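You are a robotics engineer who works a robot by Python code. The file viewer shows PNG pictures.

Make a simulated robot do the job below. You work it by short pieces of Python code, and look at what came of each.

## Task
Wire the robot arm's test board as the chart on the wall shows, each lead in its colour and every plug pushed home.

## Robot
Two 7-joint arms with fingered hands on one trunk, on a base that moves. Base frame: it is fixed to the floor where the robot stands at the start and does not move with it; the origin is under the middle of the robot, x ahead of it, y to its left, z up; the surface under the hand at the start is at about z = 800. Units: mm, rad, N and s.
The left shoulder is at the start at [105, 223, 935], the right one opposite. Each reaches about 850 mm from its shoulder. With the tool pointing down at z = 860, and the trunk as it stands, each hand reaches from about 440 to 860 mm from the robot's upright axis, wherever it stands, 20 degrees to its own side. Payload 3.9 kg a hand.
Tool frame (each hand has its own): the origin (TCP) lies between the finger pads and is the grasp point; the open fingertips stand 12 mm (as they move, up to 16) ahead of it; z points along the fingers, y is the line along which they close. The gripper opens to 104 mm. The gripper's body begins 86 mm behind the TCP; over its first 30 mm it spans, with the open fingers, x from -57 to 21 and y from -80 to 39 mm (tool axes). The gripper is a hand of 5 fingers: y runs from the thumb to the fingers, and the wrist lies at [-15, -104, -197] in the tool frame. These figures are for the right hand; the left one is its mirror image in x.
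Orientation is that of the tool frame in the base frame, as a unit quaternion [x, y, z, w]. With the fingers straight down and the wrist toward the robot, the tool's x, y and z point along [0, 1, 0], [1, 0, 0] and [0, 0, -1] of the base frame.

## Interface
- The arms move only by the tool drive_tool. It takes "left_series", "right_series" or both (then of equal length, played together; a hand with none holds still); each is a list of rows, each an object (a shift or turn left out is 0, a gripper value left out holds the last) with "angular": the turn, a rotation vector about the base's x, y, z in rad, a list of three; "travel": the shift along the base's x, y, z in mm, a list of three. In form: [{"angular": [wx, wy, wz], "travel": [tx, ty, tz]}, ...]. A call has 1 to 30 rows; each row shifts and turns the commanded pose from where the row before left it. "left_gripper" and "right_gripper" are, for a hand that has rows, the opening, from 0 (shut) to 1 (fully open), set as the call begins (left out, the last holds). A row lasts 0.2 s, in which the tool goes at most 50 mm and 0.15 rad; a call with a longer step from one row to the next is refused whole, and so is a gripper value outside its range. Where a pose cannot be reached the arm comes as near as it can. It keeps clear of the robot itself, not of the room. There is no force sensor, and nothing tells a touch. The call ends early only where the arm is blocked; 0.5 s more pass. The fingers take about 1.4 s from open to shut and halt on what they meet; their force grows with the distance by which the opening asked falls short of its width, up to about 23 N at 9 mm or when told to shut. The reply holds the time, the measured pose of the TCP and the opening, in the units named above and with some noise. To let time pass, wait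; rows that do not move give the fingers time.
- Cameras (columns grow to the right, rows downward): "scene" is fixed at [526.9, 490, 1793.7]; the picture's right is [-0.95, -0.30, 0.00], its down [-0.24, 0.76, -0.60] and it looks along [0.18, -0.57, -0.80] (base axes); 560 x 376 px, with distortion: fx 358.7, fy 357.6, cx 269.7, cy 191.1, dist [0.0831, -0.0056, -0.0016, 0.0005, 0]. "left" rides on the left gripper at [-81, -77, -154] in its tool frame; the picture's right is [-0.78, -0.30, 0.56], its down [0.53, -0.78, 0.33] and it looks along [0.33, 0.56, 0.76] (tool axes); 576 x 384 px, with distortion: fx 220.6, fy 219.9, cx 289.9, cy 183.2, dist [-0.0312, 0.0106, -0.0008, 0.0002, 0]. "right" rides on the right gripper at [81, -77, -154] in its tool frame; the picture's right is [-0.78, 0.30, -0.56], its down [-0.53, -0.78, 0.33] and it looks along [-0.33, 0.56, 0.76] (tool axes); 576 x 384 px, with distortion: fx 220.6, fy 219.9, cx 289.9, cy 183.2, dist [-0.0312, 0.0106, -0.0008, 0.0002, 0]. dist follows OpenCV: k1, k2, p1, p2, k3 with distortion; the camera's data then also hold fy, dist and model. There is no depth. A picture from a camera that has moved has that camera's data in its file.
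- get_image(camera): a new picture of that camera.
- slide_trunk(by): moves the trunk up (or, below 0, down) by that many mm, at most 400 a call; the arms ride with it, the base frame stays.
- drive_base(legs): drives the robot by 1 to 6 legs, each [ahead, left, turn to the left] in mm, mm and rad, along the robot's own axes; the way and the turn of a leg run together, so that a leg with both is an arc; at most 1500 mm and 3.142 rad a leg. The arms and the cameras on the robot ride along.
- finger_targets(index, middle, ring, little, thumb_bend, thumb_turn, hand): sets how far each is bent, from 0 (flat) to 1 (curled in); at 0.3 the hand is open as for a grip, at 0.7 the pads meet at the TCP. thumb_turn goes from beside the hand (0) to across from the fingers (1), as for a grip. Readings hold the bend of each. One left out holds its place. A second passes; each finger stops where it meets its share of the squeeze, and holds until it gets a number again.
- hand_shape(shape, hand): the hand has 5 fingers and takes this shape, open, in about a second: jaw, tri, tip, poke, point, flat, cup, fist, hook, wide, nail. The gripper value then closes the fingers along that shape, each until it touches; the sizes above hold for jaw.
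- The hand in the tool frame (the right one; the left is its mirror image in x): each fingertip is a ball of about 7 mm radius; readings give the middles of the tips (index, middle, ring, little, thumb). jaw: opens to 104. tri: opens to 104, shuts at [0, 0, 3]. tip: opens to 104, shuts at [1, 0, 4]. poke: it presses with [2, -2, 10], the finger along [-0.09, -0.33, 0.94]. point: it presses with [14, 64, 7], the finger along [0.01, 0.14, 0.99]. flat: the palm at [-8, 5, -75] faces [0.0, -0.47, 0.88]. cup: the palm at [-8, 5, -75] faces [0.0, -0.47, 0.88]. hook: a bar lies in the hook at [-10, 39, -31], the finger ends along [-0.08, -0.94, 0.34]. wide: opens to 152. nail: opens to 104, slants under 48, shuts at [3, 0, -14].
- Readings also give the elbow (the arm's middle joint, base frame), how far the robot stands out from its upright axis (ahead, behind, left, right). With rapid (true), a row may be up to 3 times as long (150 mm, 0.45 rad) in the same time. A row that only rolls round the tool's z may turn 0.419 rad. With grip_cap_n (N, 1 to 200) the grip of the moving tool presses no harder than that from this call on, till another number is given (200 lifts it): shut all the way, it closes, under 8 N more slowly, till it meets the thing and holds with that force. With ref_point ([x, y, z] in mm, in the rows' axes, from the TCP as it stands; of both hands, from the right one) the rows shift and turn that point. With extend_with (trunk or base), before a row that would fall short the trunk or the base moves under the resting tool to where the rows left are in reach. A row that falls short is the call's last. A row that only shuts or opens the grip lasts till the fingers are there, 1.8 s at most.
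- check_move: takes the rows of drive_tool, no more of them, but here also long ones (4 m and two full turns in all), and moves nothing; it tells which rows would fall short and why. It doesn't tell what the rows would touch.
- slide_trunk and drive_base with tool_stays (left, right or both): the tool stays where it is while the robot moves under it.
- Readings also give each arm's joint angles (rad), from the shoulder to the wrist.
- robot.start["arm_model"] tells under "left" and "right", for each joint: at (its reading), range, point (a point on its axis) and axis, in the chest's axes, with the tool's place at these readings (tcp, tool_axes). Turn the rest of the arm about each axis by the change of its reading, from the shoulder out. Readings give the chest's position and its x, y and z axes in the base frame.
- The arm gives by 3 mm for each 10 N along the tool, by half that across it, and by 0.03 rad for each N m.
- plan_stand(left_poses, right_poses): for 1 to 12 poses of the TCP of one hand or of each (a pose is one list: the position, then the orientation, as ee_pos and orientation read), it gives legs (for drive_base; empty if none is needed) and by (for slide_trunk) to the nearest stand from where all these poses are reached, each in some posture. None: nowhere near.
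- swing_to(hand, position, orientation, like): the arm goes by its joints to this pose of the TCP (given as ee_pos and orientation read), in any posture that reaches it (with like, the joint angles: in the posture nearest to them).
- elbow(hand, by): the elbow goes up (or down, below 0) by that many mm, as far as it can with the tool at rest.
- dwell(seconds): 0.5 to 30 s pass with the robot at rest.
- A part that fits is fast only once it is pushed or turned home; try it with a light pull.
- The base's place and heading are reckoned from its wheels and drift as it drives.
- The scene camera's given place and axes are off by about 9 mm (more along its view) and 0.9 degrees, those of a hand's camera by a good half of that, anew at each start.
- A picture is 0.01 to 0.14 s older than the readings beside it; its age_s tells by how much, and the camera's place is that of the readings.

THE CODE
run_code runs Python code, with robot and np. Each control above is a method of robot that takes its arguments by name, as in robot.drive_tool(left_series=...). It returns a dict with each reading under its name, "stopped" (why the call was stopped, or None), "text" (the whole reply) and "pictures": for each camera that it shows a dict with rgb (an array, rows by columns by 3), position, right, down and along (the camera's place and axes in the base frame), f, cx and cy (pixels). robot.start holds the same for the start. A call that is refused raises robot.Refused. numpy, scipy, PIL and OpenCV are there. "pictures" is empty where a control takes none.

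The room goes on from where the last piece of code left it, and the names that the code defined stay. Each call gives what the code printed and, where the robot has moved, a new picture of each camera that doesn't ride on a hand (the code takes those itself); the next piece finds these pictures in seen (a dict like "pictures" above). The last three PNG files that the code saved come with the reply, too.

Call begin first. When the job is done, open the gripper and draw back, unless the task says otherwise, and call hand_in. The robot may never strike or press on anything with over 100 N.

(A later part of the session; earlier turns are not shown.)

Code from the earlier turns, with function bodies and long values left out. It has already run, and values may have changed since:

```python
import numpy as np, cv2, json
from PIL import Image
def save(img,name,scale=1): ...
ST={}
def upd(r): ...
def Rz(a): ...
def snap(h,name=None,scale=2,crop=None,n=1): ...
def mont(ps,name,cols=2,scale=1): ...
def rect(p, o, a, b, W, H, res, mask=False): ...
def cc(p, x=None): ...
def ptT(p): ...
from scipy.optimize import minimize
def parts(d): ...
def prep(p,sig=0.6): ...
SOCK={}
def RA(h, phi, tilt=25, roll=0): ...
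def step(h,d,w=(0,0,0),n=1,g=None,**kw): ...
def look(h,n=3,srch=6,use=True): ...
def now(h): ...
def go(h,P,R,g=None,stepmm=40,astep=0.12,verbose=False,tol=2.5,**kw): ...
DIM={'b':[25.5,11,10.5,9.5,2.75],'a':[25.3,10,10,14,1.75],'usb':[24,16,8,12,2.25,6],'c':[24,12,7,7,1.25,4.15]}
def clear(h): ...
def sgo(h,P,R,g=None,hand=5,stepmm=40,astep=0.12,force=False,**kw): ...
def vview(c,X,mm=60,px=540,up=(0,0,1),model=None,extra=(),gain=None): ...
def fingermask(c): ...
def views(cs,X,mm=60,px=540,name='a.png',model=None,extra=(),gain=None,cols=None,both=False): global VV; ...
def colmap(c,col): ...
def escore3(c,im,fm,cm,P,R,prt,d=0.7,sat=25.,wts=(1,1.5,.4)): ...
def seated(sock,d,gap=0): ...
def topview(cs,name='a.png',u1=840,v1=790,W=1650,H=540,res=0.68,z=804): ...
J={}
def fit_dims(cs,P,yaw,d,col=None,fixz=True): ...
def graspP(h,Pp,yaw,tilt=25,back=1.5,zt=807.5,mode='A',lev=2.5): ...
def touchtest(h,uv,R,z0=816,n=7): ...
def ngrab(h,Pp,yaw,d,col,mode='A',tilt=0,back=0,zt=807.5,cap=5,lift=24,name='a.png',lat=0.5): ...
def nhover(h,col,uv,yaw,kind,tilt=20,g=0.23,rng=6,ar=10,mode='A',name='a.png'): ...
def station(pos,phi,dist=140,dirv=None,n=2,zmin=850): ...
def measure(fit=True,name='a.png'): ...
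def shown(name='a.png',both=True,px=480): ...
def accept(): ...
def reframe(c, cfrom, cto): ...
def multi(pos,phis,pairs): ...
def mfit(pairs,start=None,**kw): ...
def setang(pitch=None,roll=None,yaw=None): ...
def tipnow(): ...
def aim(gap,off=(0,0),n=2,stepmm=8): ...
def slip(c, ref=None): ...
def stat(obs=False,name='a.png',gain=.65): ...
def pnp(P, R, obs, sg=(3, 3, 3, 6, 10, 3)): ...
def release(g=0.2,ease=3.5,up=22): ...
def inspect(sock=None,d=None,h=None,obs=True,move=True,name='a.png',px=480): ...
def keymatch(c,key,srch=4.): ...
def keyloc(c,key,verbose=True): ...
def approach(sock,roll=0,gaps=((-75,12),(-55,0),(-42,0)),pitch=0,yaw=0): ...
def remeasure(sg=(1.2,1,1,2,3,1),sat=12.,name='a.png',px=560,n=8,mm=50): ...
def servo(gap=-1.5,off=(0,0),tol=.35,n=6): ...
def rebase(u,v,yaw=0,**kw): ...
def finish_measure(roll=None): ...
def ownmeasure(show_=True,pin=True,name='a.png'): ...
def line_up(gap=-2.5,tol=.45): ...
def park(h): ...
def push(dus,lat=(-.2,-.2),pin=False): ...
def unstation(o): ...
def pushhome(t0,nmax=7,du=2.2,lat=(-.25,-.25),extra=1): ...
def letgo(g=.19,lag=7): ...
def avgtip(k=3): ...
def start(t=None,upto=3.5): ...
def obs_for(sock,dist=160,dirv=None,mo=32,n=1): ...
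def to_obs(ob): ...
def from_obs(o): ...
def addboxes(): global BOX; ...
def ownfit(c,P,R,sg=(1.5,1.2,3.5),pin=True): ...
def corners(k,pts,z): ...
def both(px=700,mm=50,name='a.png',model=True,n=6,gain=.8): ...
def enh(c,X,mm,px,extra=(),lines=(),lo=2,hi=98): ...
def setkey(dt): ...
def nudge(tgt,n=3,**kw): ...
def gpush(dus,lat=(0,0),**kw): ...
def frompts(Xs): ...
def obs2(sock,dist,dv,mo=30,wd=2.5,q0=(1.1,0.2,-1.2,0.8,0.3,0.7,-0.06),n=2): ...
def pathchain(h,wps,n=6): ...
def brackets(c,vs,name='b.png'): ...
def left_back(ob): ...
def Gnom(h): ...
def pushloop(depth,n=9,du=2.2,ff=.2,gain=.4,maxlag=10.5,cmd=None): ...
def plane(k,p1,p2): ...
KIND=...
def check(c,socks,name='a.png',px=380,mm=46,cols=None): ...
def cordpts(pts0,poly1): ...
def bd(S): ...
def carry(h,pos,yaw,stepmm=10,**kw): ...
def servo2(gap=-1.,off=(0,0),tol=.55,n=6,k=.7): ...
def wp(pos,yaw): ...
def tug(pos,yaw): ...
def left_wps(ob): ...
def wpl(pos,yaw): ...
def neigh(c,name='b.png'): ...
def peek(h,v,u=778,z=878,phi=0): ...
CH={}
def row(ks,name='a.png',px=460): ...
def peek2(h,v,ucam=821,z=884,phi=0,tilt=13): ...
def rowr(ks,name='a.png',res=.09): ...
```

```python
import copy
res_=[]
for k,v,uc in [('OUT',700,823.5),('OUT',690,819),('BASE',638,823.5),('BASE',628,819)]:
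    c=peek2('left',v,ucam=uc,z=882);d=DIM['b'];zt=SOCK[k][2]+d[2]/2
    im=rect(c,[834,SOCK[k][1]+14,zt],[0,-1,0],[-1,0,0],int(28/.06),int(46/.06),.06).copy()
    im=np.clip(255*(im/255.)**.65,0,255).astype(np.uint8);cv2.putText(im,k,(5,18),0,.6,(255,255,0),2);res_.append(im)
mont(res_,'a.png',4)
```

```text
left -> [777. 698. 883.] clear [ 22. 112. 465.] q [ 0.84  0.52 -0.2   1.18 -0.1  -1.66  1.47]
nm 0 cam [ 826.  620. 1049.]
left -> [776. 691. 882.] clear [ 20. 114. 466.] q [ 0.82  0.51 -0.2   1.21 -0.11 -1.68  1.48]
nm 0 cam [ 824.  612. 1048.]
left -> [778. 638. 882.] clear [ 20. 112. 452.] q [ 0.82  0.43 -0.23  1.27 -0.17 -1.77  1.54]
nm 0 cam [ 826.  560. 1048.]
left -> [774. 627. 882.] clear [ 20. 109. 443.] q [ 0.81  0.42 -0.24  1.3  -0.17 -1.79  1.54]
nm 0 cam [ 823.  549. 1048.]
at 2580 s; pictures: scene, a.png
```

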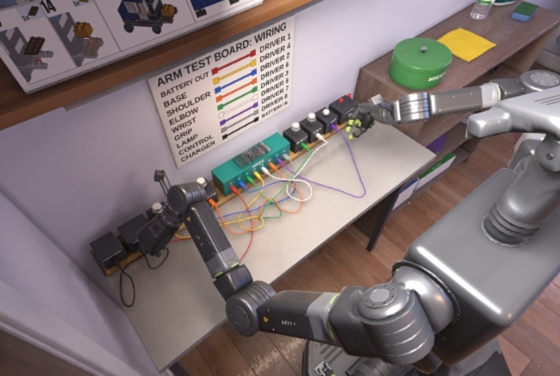

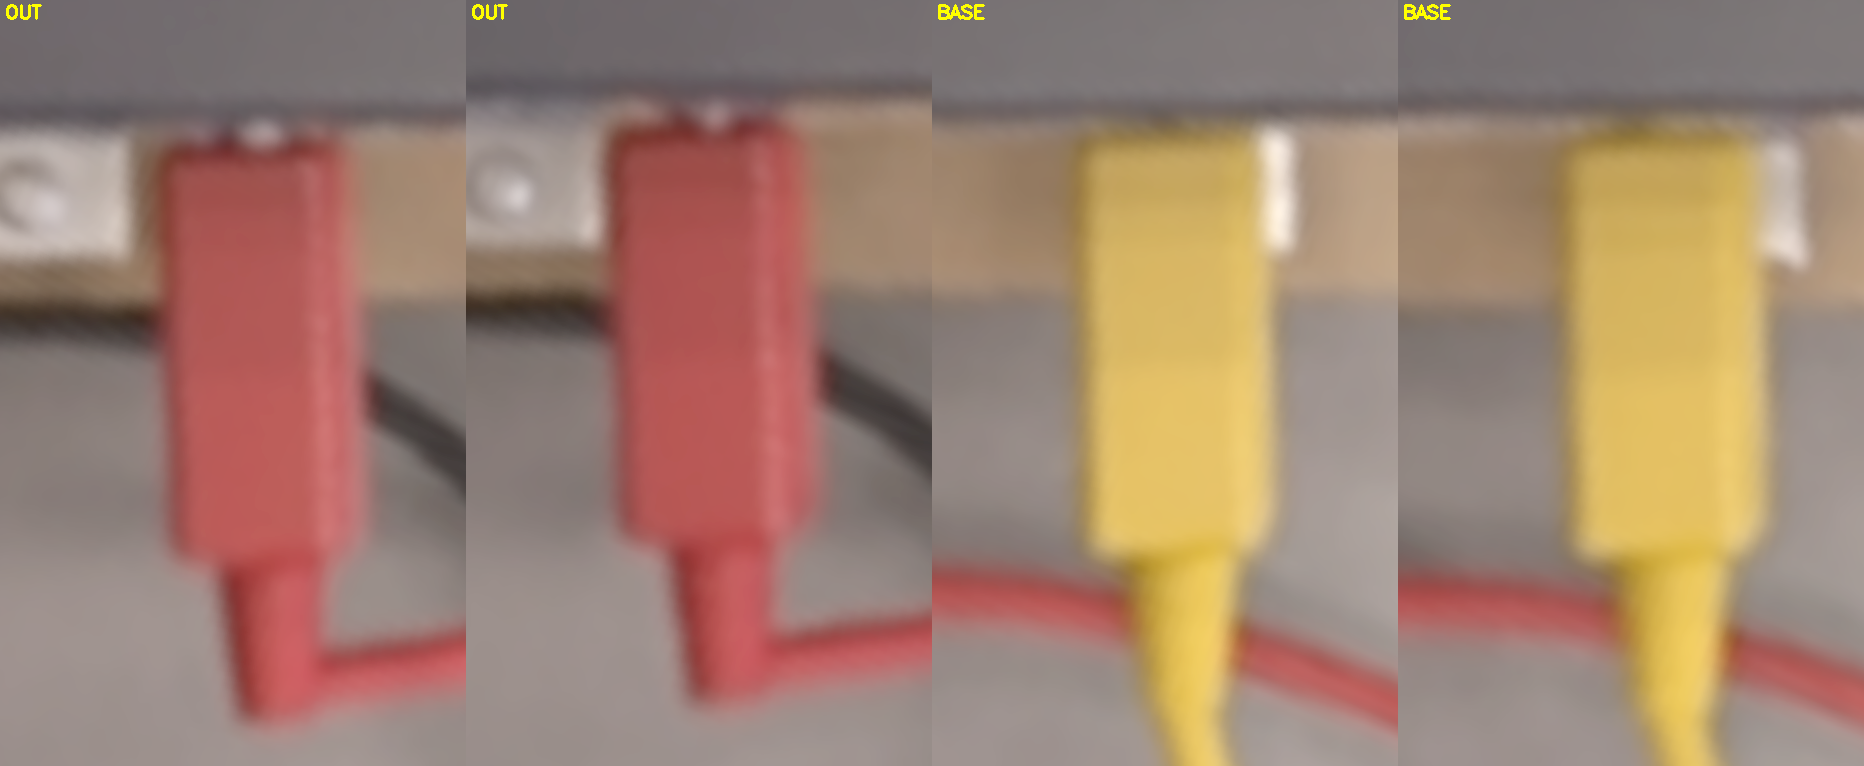

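```python
def fitseat(c,k,col):
    d=DIM[KIND[k]];im=prep(c,.6);fm=fingermask(c);prt=parts(d);cm=colmap(c,col);S=seated(k,d)
    f=lambda x:-escore3(c,im,fm,cm,S+[x[0],x[1],0],Rz(x[2]*3),prt,wts=(1,0.001,.4))
    g=sorted((f([a,b,0]),a,b) for a in np.arange(-3,3.1,1) for b in np.arange(-3,3.1,1))[0]
    x0=np.array([g[1],g[2],0]);o=minimize(f,x0,method='Nelder-Mead',options=dict(initial_simplex=np.r_[[x0],x0+np.eye(3)*.5],xatol=.03,fatol=1e-4))
    print(k,'off',o.x[:2].round(1),'yaw',round(o.x[2]*3,1),round(-o.fun,2));return S+[o.x[0],o.x[1],0],o.x[2]*3
h='left';k='OUT';d=DIM['b'];S=seated(k,d)
P,R=graspP(h,S,0,25,3.,S[2]+4.5)
sgo(h,P+[-25,0,32],R,g=.17,stepmm=15);c=look(h,5);print(c['nm'])
go(h,P+[-4,0,20],R,stepmm=8);upd(robot.dwell(seconds=.5));c=look(h,6);Sp,yw=fitseat(c,k,'red')
print('tips',(c['Pt']+c['tips'][[0,4]]@c['Rt'].T-Sp).round(1).tolist())
views([c],S,mm=80,px=700,model=(Sp,Rz(yw),d,(255,255,0)),gain=.7)
```

```text
left -> [783. 635. 887.] clear [ 26. 104. 439.] q [ 0.7   0.45 -0.22  1.44 -0.2  -1.65  1.68]
0
OUT off [ 1.6 -0.5] yaw 0.5 0.33
tips [[-6.5, 16.5, 23.6], [-7.8, -15.5, 22.7]]
at 2583 s; pictures: scene, a.png
```

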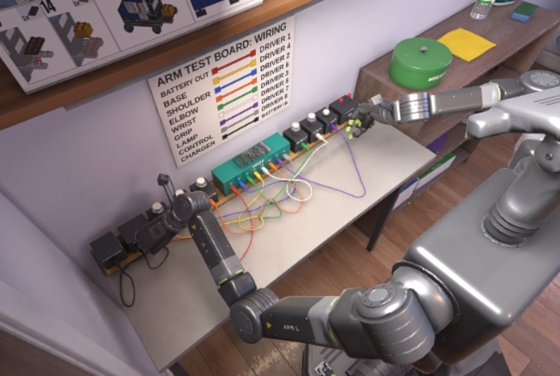

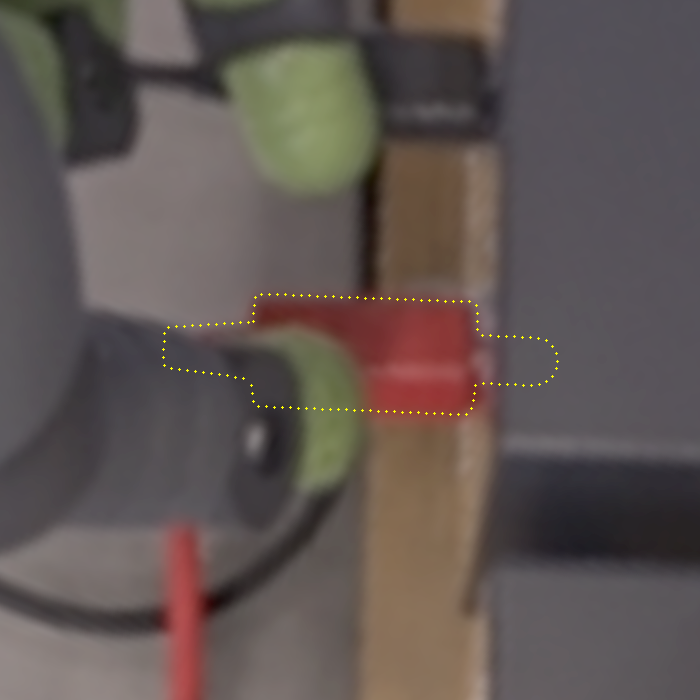

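```python
def tiprel(c,Sp): return c['Pt']+c['tips'][[0,4]]@c['Rt'].T-Sp
e=np.array([-3.5,0,4.5])-tiprel(c,Sp).mean(0);step(h,e,n=5);upd(robot.dwell(seconds=.5))
c=look(h,6);Sp,yw=fitseat(c,k,'red');print('tips',tiprel(c,Sp).round(1).tolist(),clear(h))
views([c],S,mm=80,px=700,model=(Sp,Rz(yw),d,(255,255,0)),gain=.7)
```

```text
OUT off [ 1.  -1.5] yaw 6.2 0.48
tips [[-1.1, 15.4, 5.8], [-2.5, -16.6, 4.9]] [ -1. 101. 450.]
at 2585 s; pictures: scene, a.png
```

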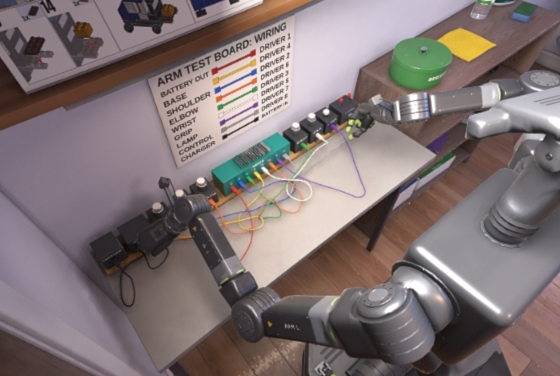

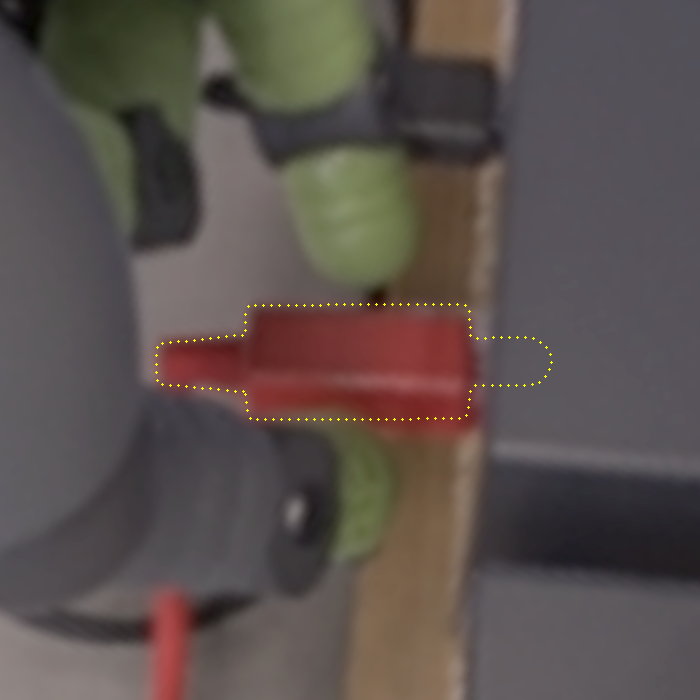

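```python
step(h,[-2,0,-1],n=2);step(h,[0,0,0],g=0,grip_cap_n=200);upd(robot.dwell(seconds=.5))
ims=[]
def shot():
    c=look(h,6,use=False);ims.append(vview(c,S,56,380,gain=.7));print('tips',tiprel(c,S).round(1).tolist(),ST[h+'_width'])
shot()
for i in range(4):
    step(h,[1.9,0,0],n=3);upd(robot.dwell(seconds=.5));shot()
mont(ims,'a.png',5)
```

```text
tips [[-2.6, 10.2, 4.4], [-2.7, -8.4, 4.4]] 6.4
tips [[-2.5, 10.6, 5.3], [-3.7, -9.9, 4.4]] 6.6
tips [[-2.2, 11.5, 5.8], [-3.7, -7.9, 5.4]] 6.5
tips [[-1.5, 12.1, 5.2], [-3.0, -7.3, 4.9]] 6.5
tips [[-1.7, 10.4, 5.1], [-2.8, -9.3, 4.4]] 6.5
at 2592 s; pictures: scene, a.png
```

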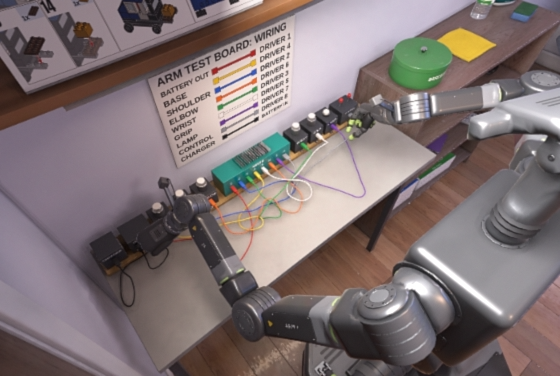

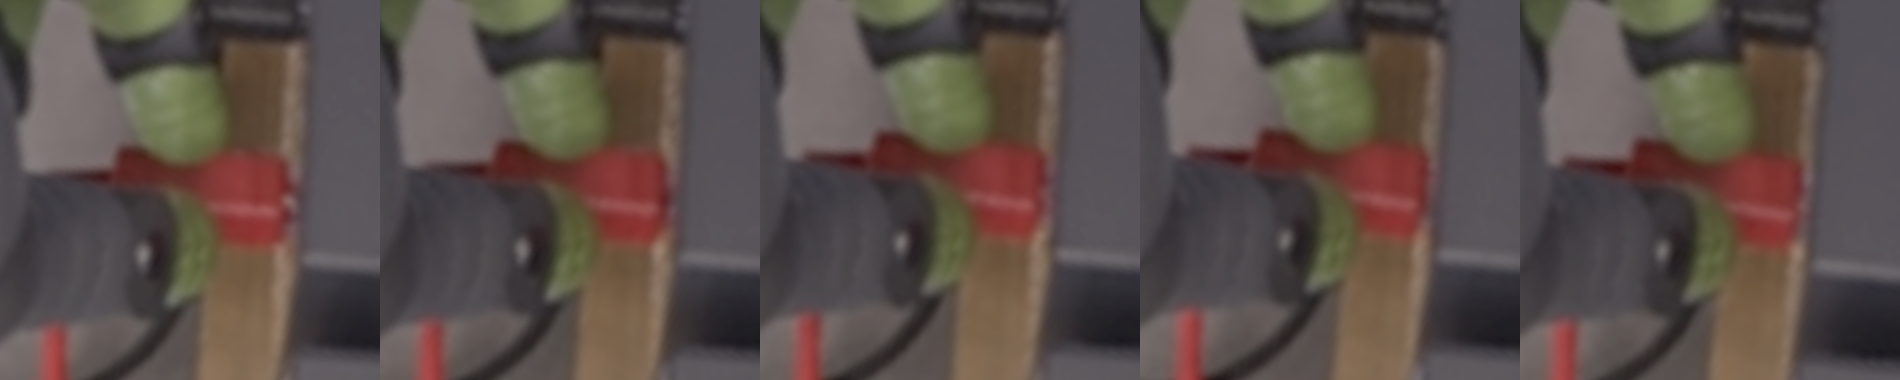

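```python
J.update(h='left')
letgo(g=.16,lag=5.8)
def toplook(h,k,v,uc,z=882):
    c=peek2(h,v,ucam=uc,z=z);d=DIM[KIND[k]];zt=SOCK[k][2]+d[2]/2
    im=rect(c,[834,SOCK[k][1]+14,zt],[0,-1,0],[-1,0,0],int(28/.06),int(46/.06),.06).copy()
    im=np.clip(255*(im/255.)**.65,0,255).astype(np.uint8);cv2.putText(im,k,(5,18),0,.6,(255,255,0),2);return im
step(h,[-15,0,12],n=2)
a=[toplook('left','OUT',700,823.5),toplook('left','OUT',690,819)]
mont(a+res_[:2],'a.png',4)
```

```text
left -> [778. 700. 883.] clear [ 24. 111. 466.] q [ 0.84  0.52 -0.2   1.17 -0.11 -1.66  1.46]
nm 0 cam [ 827.  621. 1047.]
left -> [775. 690. 882.] clear [ 22. 115. 466.] q [ 0.83  0.5  -0.2   1.21 -0.12 -1.69  1.48]
nm 0 cam [ 824.  611. 1048.]
at 2601 s; pictures: scene, a.png
```

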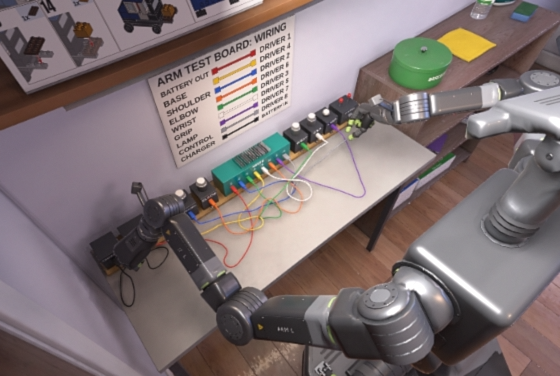

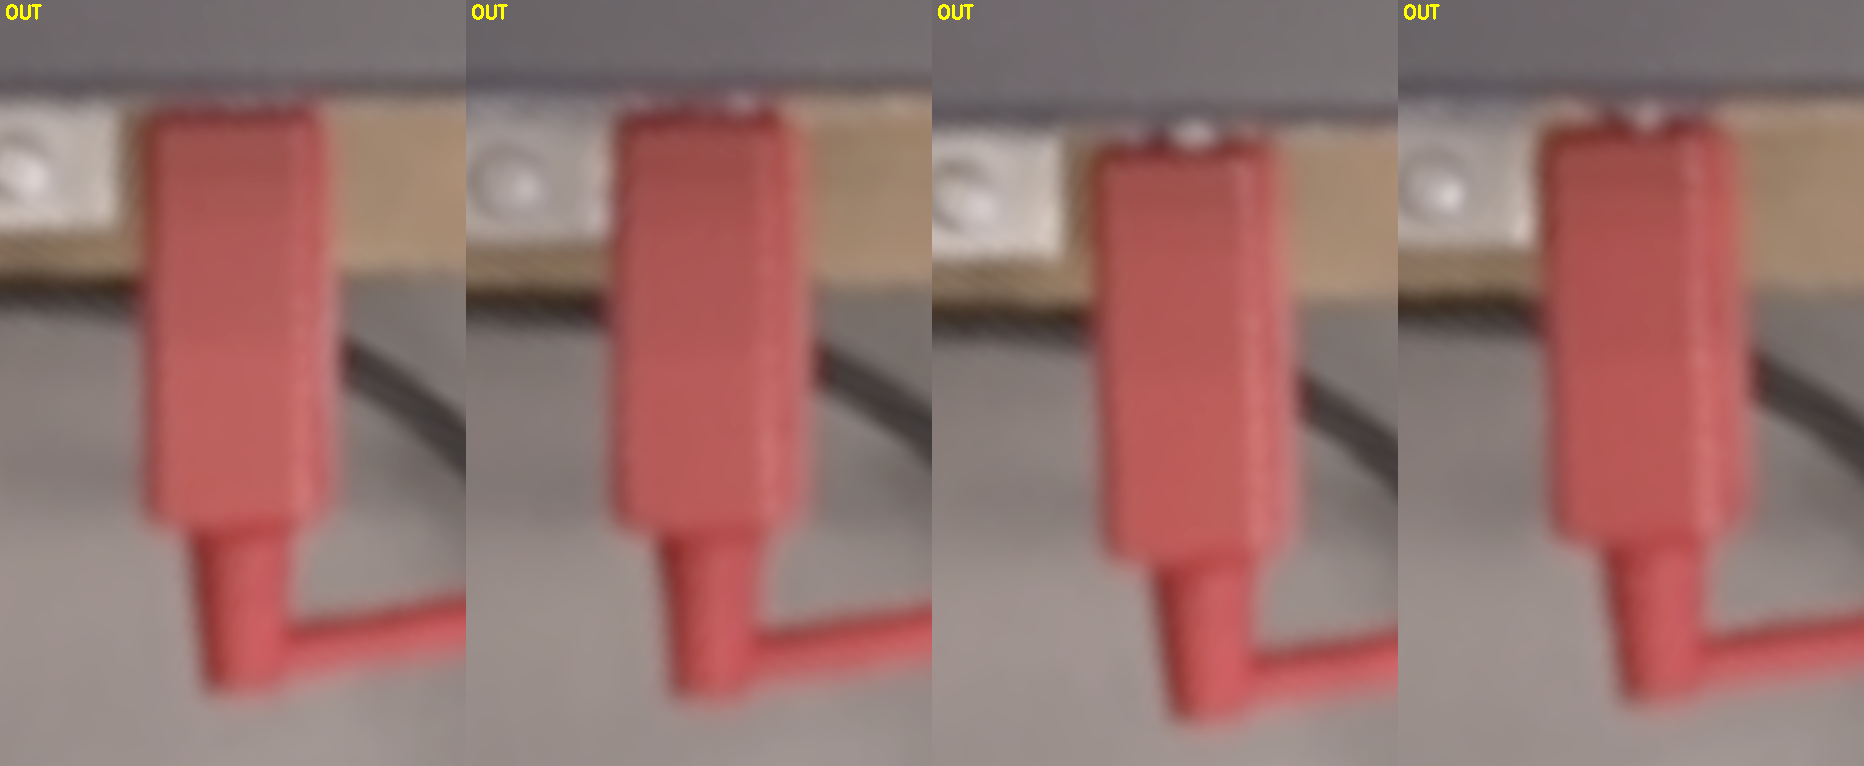

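```python
sgo('left',[740,620,930],RA('left',-10,22));sgo('left',[690,430,970],RA('left',-55,25))
rebase(187,70)
h='right';k='CONTROL';d=DIM['usb'];S=seated(k,d)
sgo(h,[730,-200,935],RA(h,15,25));c=look(h,5);print(c['nm'])
before=toplook('right','CONTROL',-262,820,z=884)
P,R=graspP(h,S,0,25,3.,S[2]+4)
sgo(h,P+[-25,0,32],R,g=.23,stepmm=15);c=look(h,5);print(c['nm'])
go(h,P+[-4,0,20],R,stepmm=8);upd(robot.dwell(seconds=.5));c=look(h,6);Sp,yw=fitseat(c,k,'grey')
print('tips',tiprel(c,Sp).round(1).tolist())
views([c],S,mm=80,px=700,model=(Sp,Rz(yw),d,(255,0,255)),gain=.8);save(before,'b.png')
```

```text
left -> [740. 620. 929.] clear [ 77. 112. 431.] q [ 0.63  0.53 -0.14  1.72 -0.03 -1.8   1.48]
left -> [691. 432. 969.] clear [132. 110. 306.] q [ 0.57  0.5  -0.22  2.13  0.35 -1.78  1.16]
reloc [57, 37] shift [1.726 2.323] mrad 1.8 med 0.05
base [188.758  67.996  -0.294]
clear [132. 111. 307.] [155. 199. 307.]
right -> [ 728. -200.  936.] clear [ 88. 154. 289.] q [ 1.43  0.8  -1.52  1.89  0.68 -1.75  2.48]
12
right -> [ 777. -262.  884.] clear [ 38. 133. 340.] q [ 1.4   0.65 -1.52  1.36  0.8  -1.73  2.34]
nm 0 cam [ 826. -182. 1059.]
right -> [ 785. -212.  886.] clear [ 24. 134. 283.] q [ 1.39  0.59 -1.57  1.48  0.66 -1.75  2.6 ]
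0
CONTROL off [3.  2.4] yaw 0.1 0.21
tips [[-10.4, -21.5, 22.4], [-11.0, 17.9, 21.6]]
at 2615 s; pictures: scene, a.png, b.png
```

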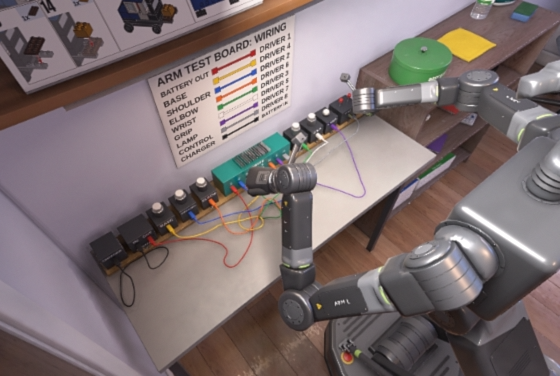

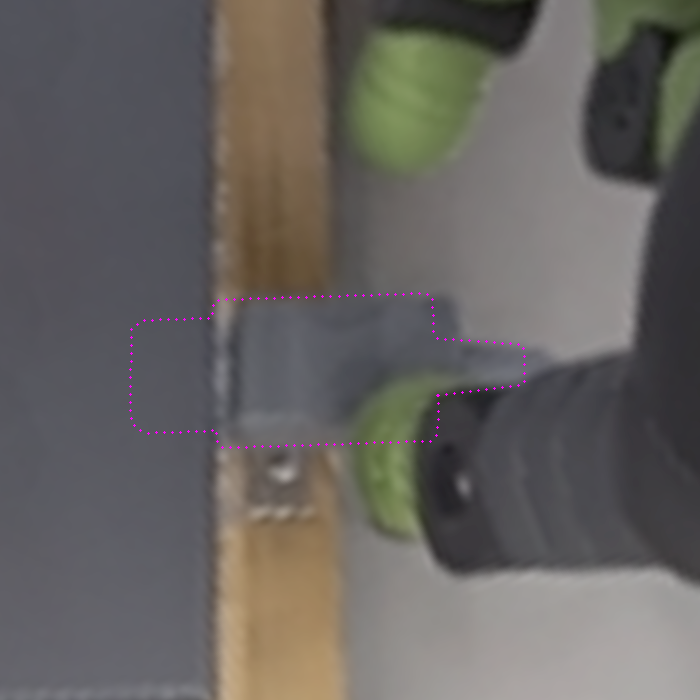

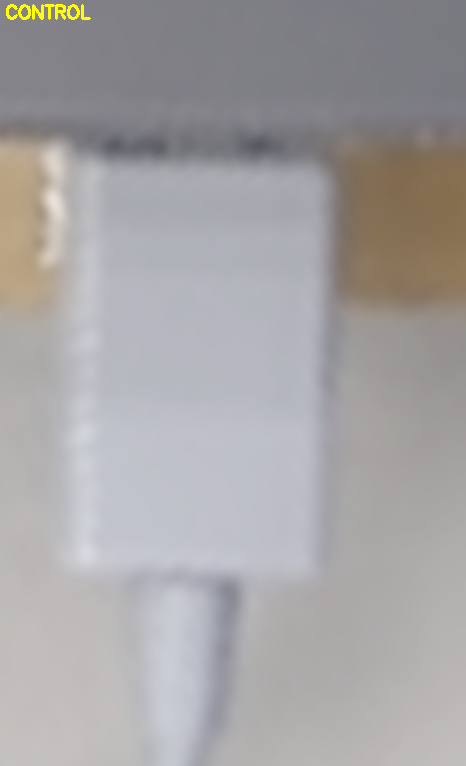

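```python
Sp=Sp+[-2.5,0,0]
e=np.array([-4.5,0,3.5])-tiprel(c,Sp).mean(0);print(e.round(1));step(h,e,n=5);upd(robot.dwell(seconds=.5))
c=look(h,6);print('tips',tiprel(c,Sp).round(1).tolist(),clear(h))
views([c],S,mm=80,px=700,model=(Sp,Rz(yw),d,(255,0,255)),gain=.8)
```

```text
[  3.7   1.8 -18.5]
tips [[-4.7, -19.9, 5.4], [-5.3, 19.5, 4.8]] [ -3. 137. 296.]
at 2617 s; pictures: scene, a.png
```

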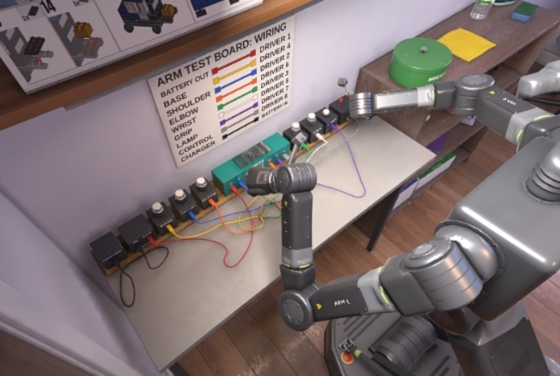

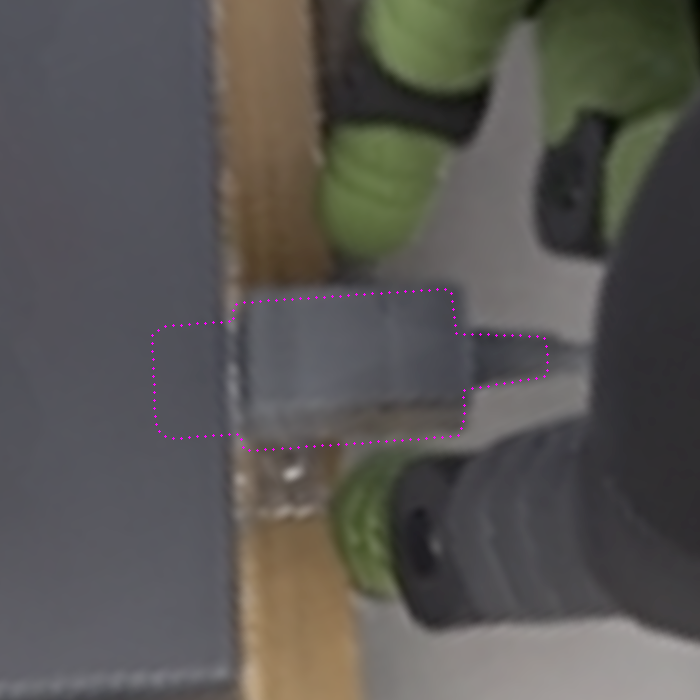

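```python
step(h,[.3,-.9,-2.3],n=2);step(h,[0,0,0],g=0,grip_cap_n=200);upd(robot.dwell(seconds=.5))
ims=[];shot()
for i in range(4):
    step(h,[1.9,0,0],n=3);upd(robot.dwell(seconds=.5));shot()
mont(ims,'a.png',5)
```

```text
tips [[-2.6, -11.4, 3.9], [-3.3, 12.4, 3.0]] 8.1
tips [[-1.6, -11.6, 3.8], [-3.6, 12.7, 3.6]] 8.1
tips [[-1.2, -12.2, 3.3], [-3.2, 12.1, 3.1]] 7.9
tips [[-1.0, -11.8, 3.8], [-3.0, 12.5, 3.6]] 7.9
tips [[-0.6, -11.4, 4.3], [-2.5, 13.0, 4.0]] 8.4
at 2625 s; pictures: scene, a.png
```

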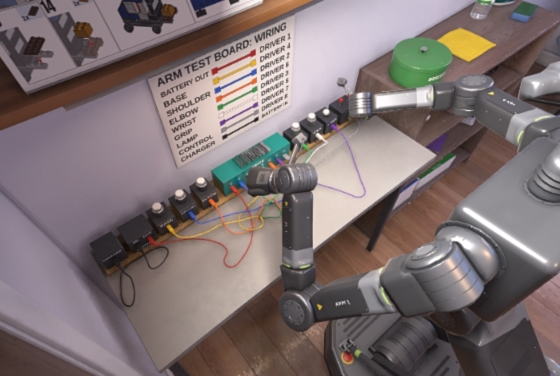

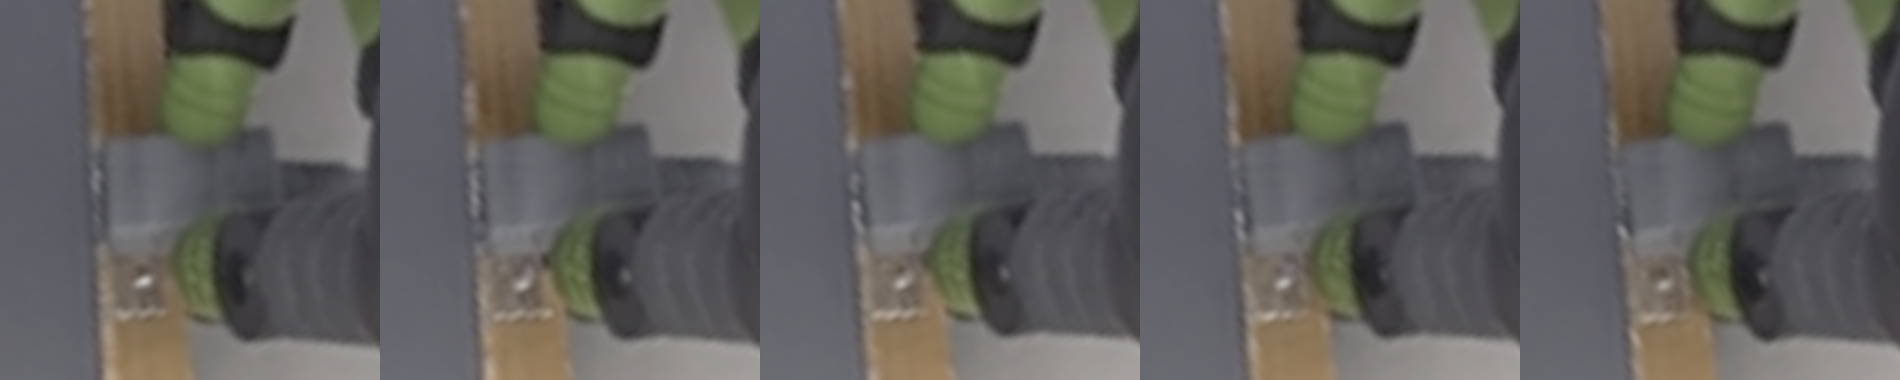

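```python
J.update(h='right')
letgo(g=.23,lag=5.2)
step(h,[-15,0,12],n=2)
after=toplook('right','CONTROL',-262,820,z=884)
upd(robot.dwell(seconds=20))
after2=toplook('right','CONTROL',-255,821,z=884)
mont([before,after,after2],'a.png',3)
```

```text
right -> [ 775. -263.  884.] clear [ 38. 132. 341.] q [ 1.41  0.65 -1.53  1.36  0.81 -1.73  2.34]
nm 0 cam [ 825. -183. 1060.]
right -> [ 777. -255.  884.] clear [ 32. 135. 333.] q [ 1.41  0.64 -1.53  1.36  0.81 -1.74  2.35]
nm 0 cam [ 826. -175. 1060.]
at 2653 s; pictures: scene, a.png
```

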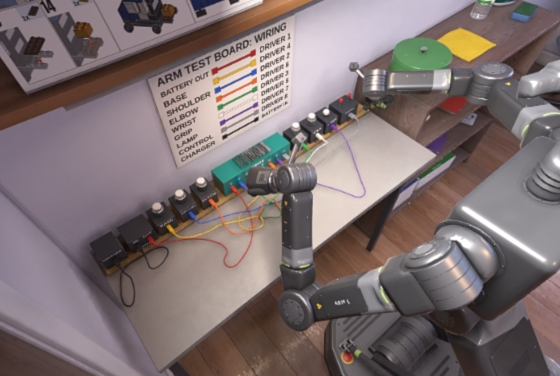

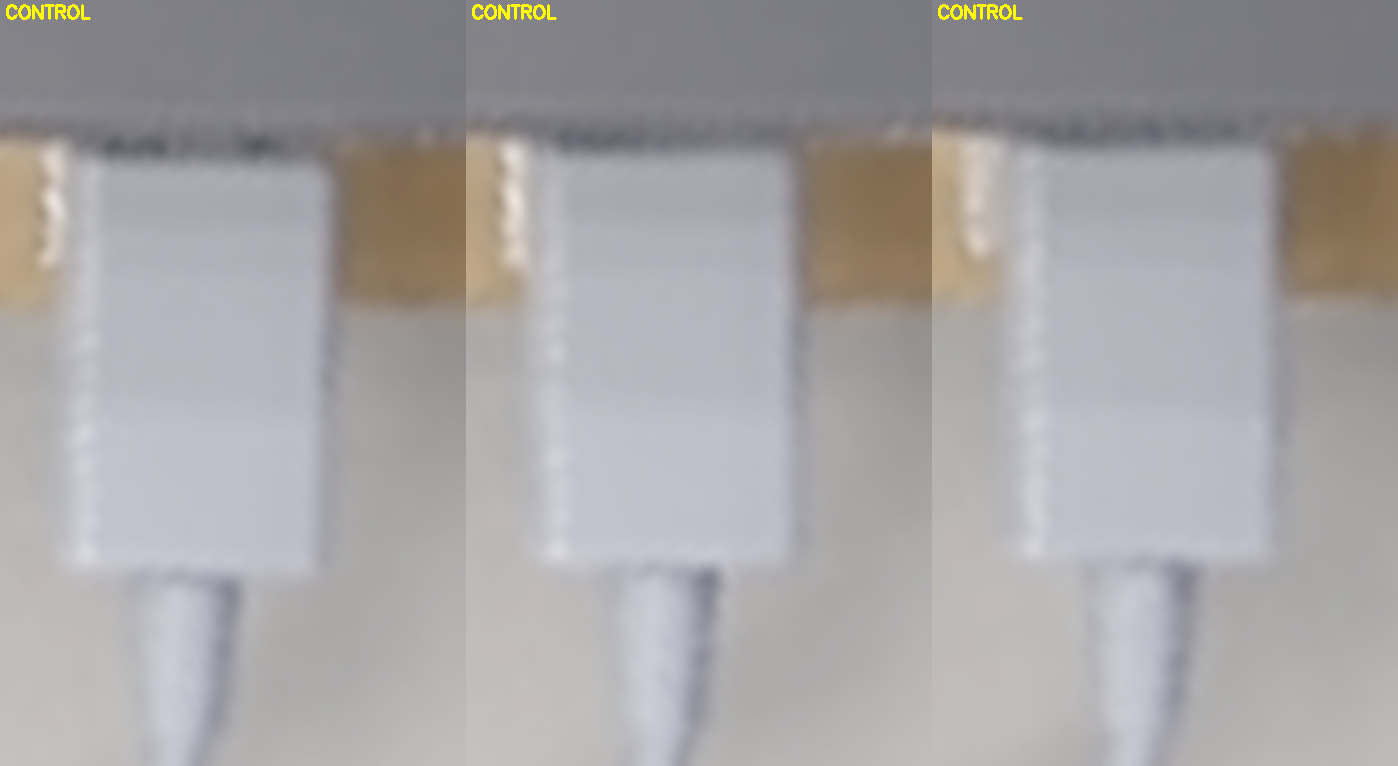

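```python
sgo('right',[730,-200,950],RA('right',15,25));sgo('right',[660,-120,1000],RA('right',70,28))
sgo('left',[660,290,1000],RA('left',-70,28))
rebase(60,70)
step('left',[0,0,0],n=3,g=1.0);step('right',[0,0,0],n=3,g=1.0);upd(robot.dwell(seconds=2))
print(ST['left_width'],ST['right_width'],now('left')[0].round(),now('right')[0].round(),clear('left'),clear('right'))
cL=look('left',6);cR=look('right',6);cS=cc(snap('scene',n=8))
topview([cL,cR,cS],name='b.png',u1=900,H=600)
mont([rect(cS,[930,560,1330],[0,-1,0],[0,0,-1],900,560,.8),vview(cS,(800,270,850),1150,900)[170:730]],'a.png',2)
```

```text
right -> [ 731. -200.  950.] clear [ 99. 156. 290.] q [ 1.45  0.81 -1.51  1.88  0.71 -1.76  2.46]
right -> [ 658. -119.  999.] clear [176. 207. 293.] q [ 1.51  1.12 -1.43  2.23  0.91 -1.16  1.74]
left -> [ 660.  291. 1001.] clear [175. 116. 305.] q [ 0.56  0.55 -0.08  2.2   0.66 -1.77  0.99]
reloc [69, 48] shift [0.926 0.451] mrad 0.6 med 0.05
base [57.177 69.913 -0.03 ]
clear [190. 222. 306.] [189. 312. 306.]
103.0 92.7 [ 531.  292. 1000.] [ 527. -120.  999.] [190. 222. 306.] [189. 312. 306.]
at 2671 s; pictures: scene, b.png, a.png
```

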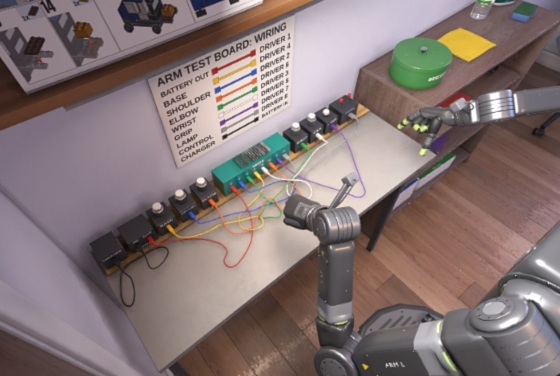

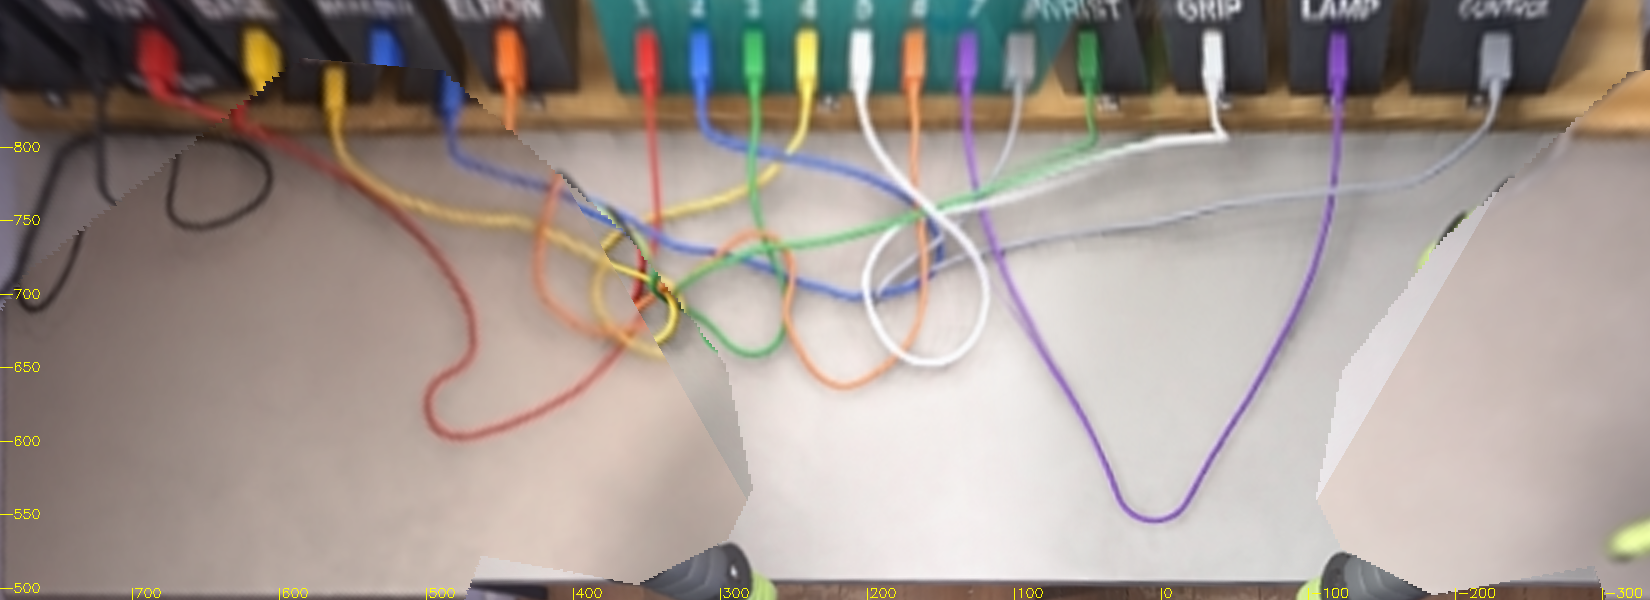

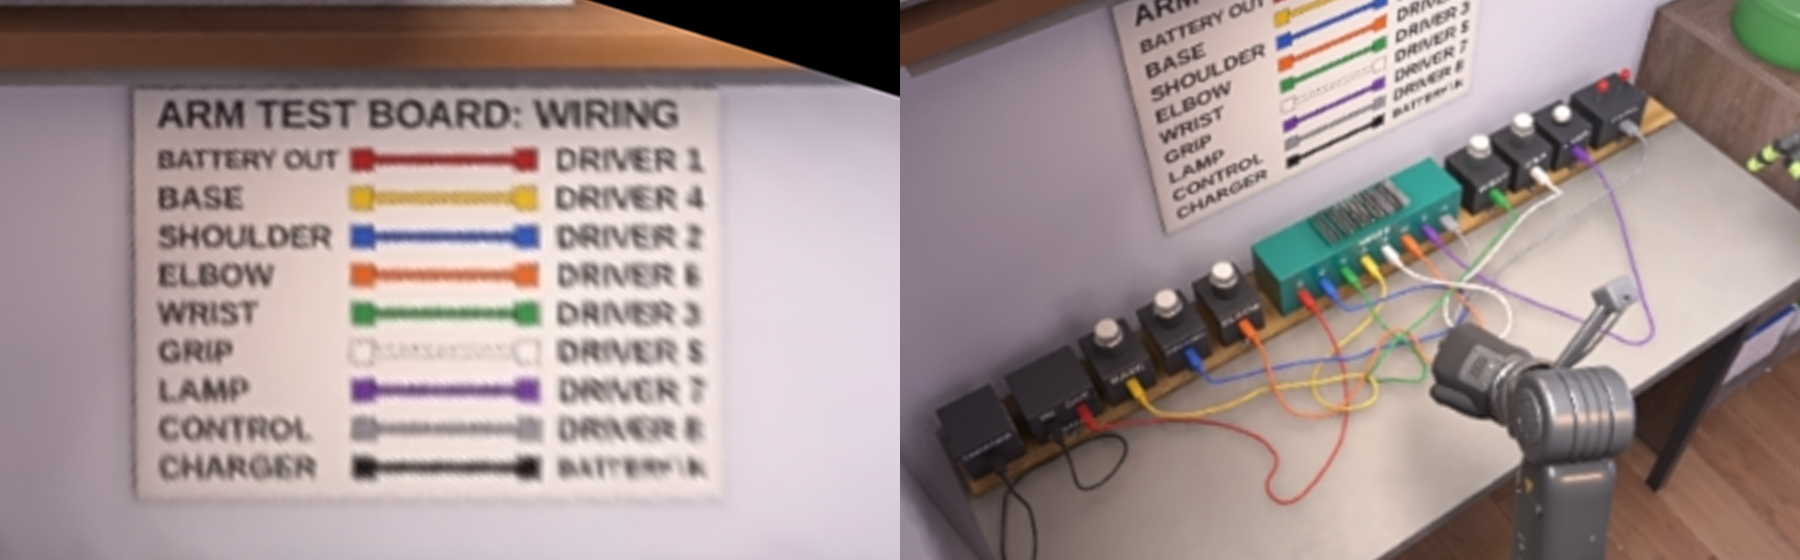

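Request:
hand_in()

```text
Handed in.
```

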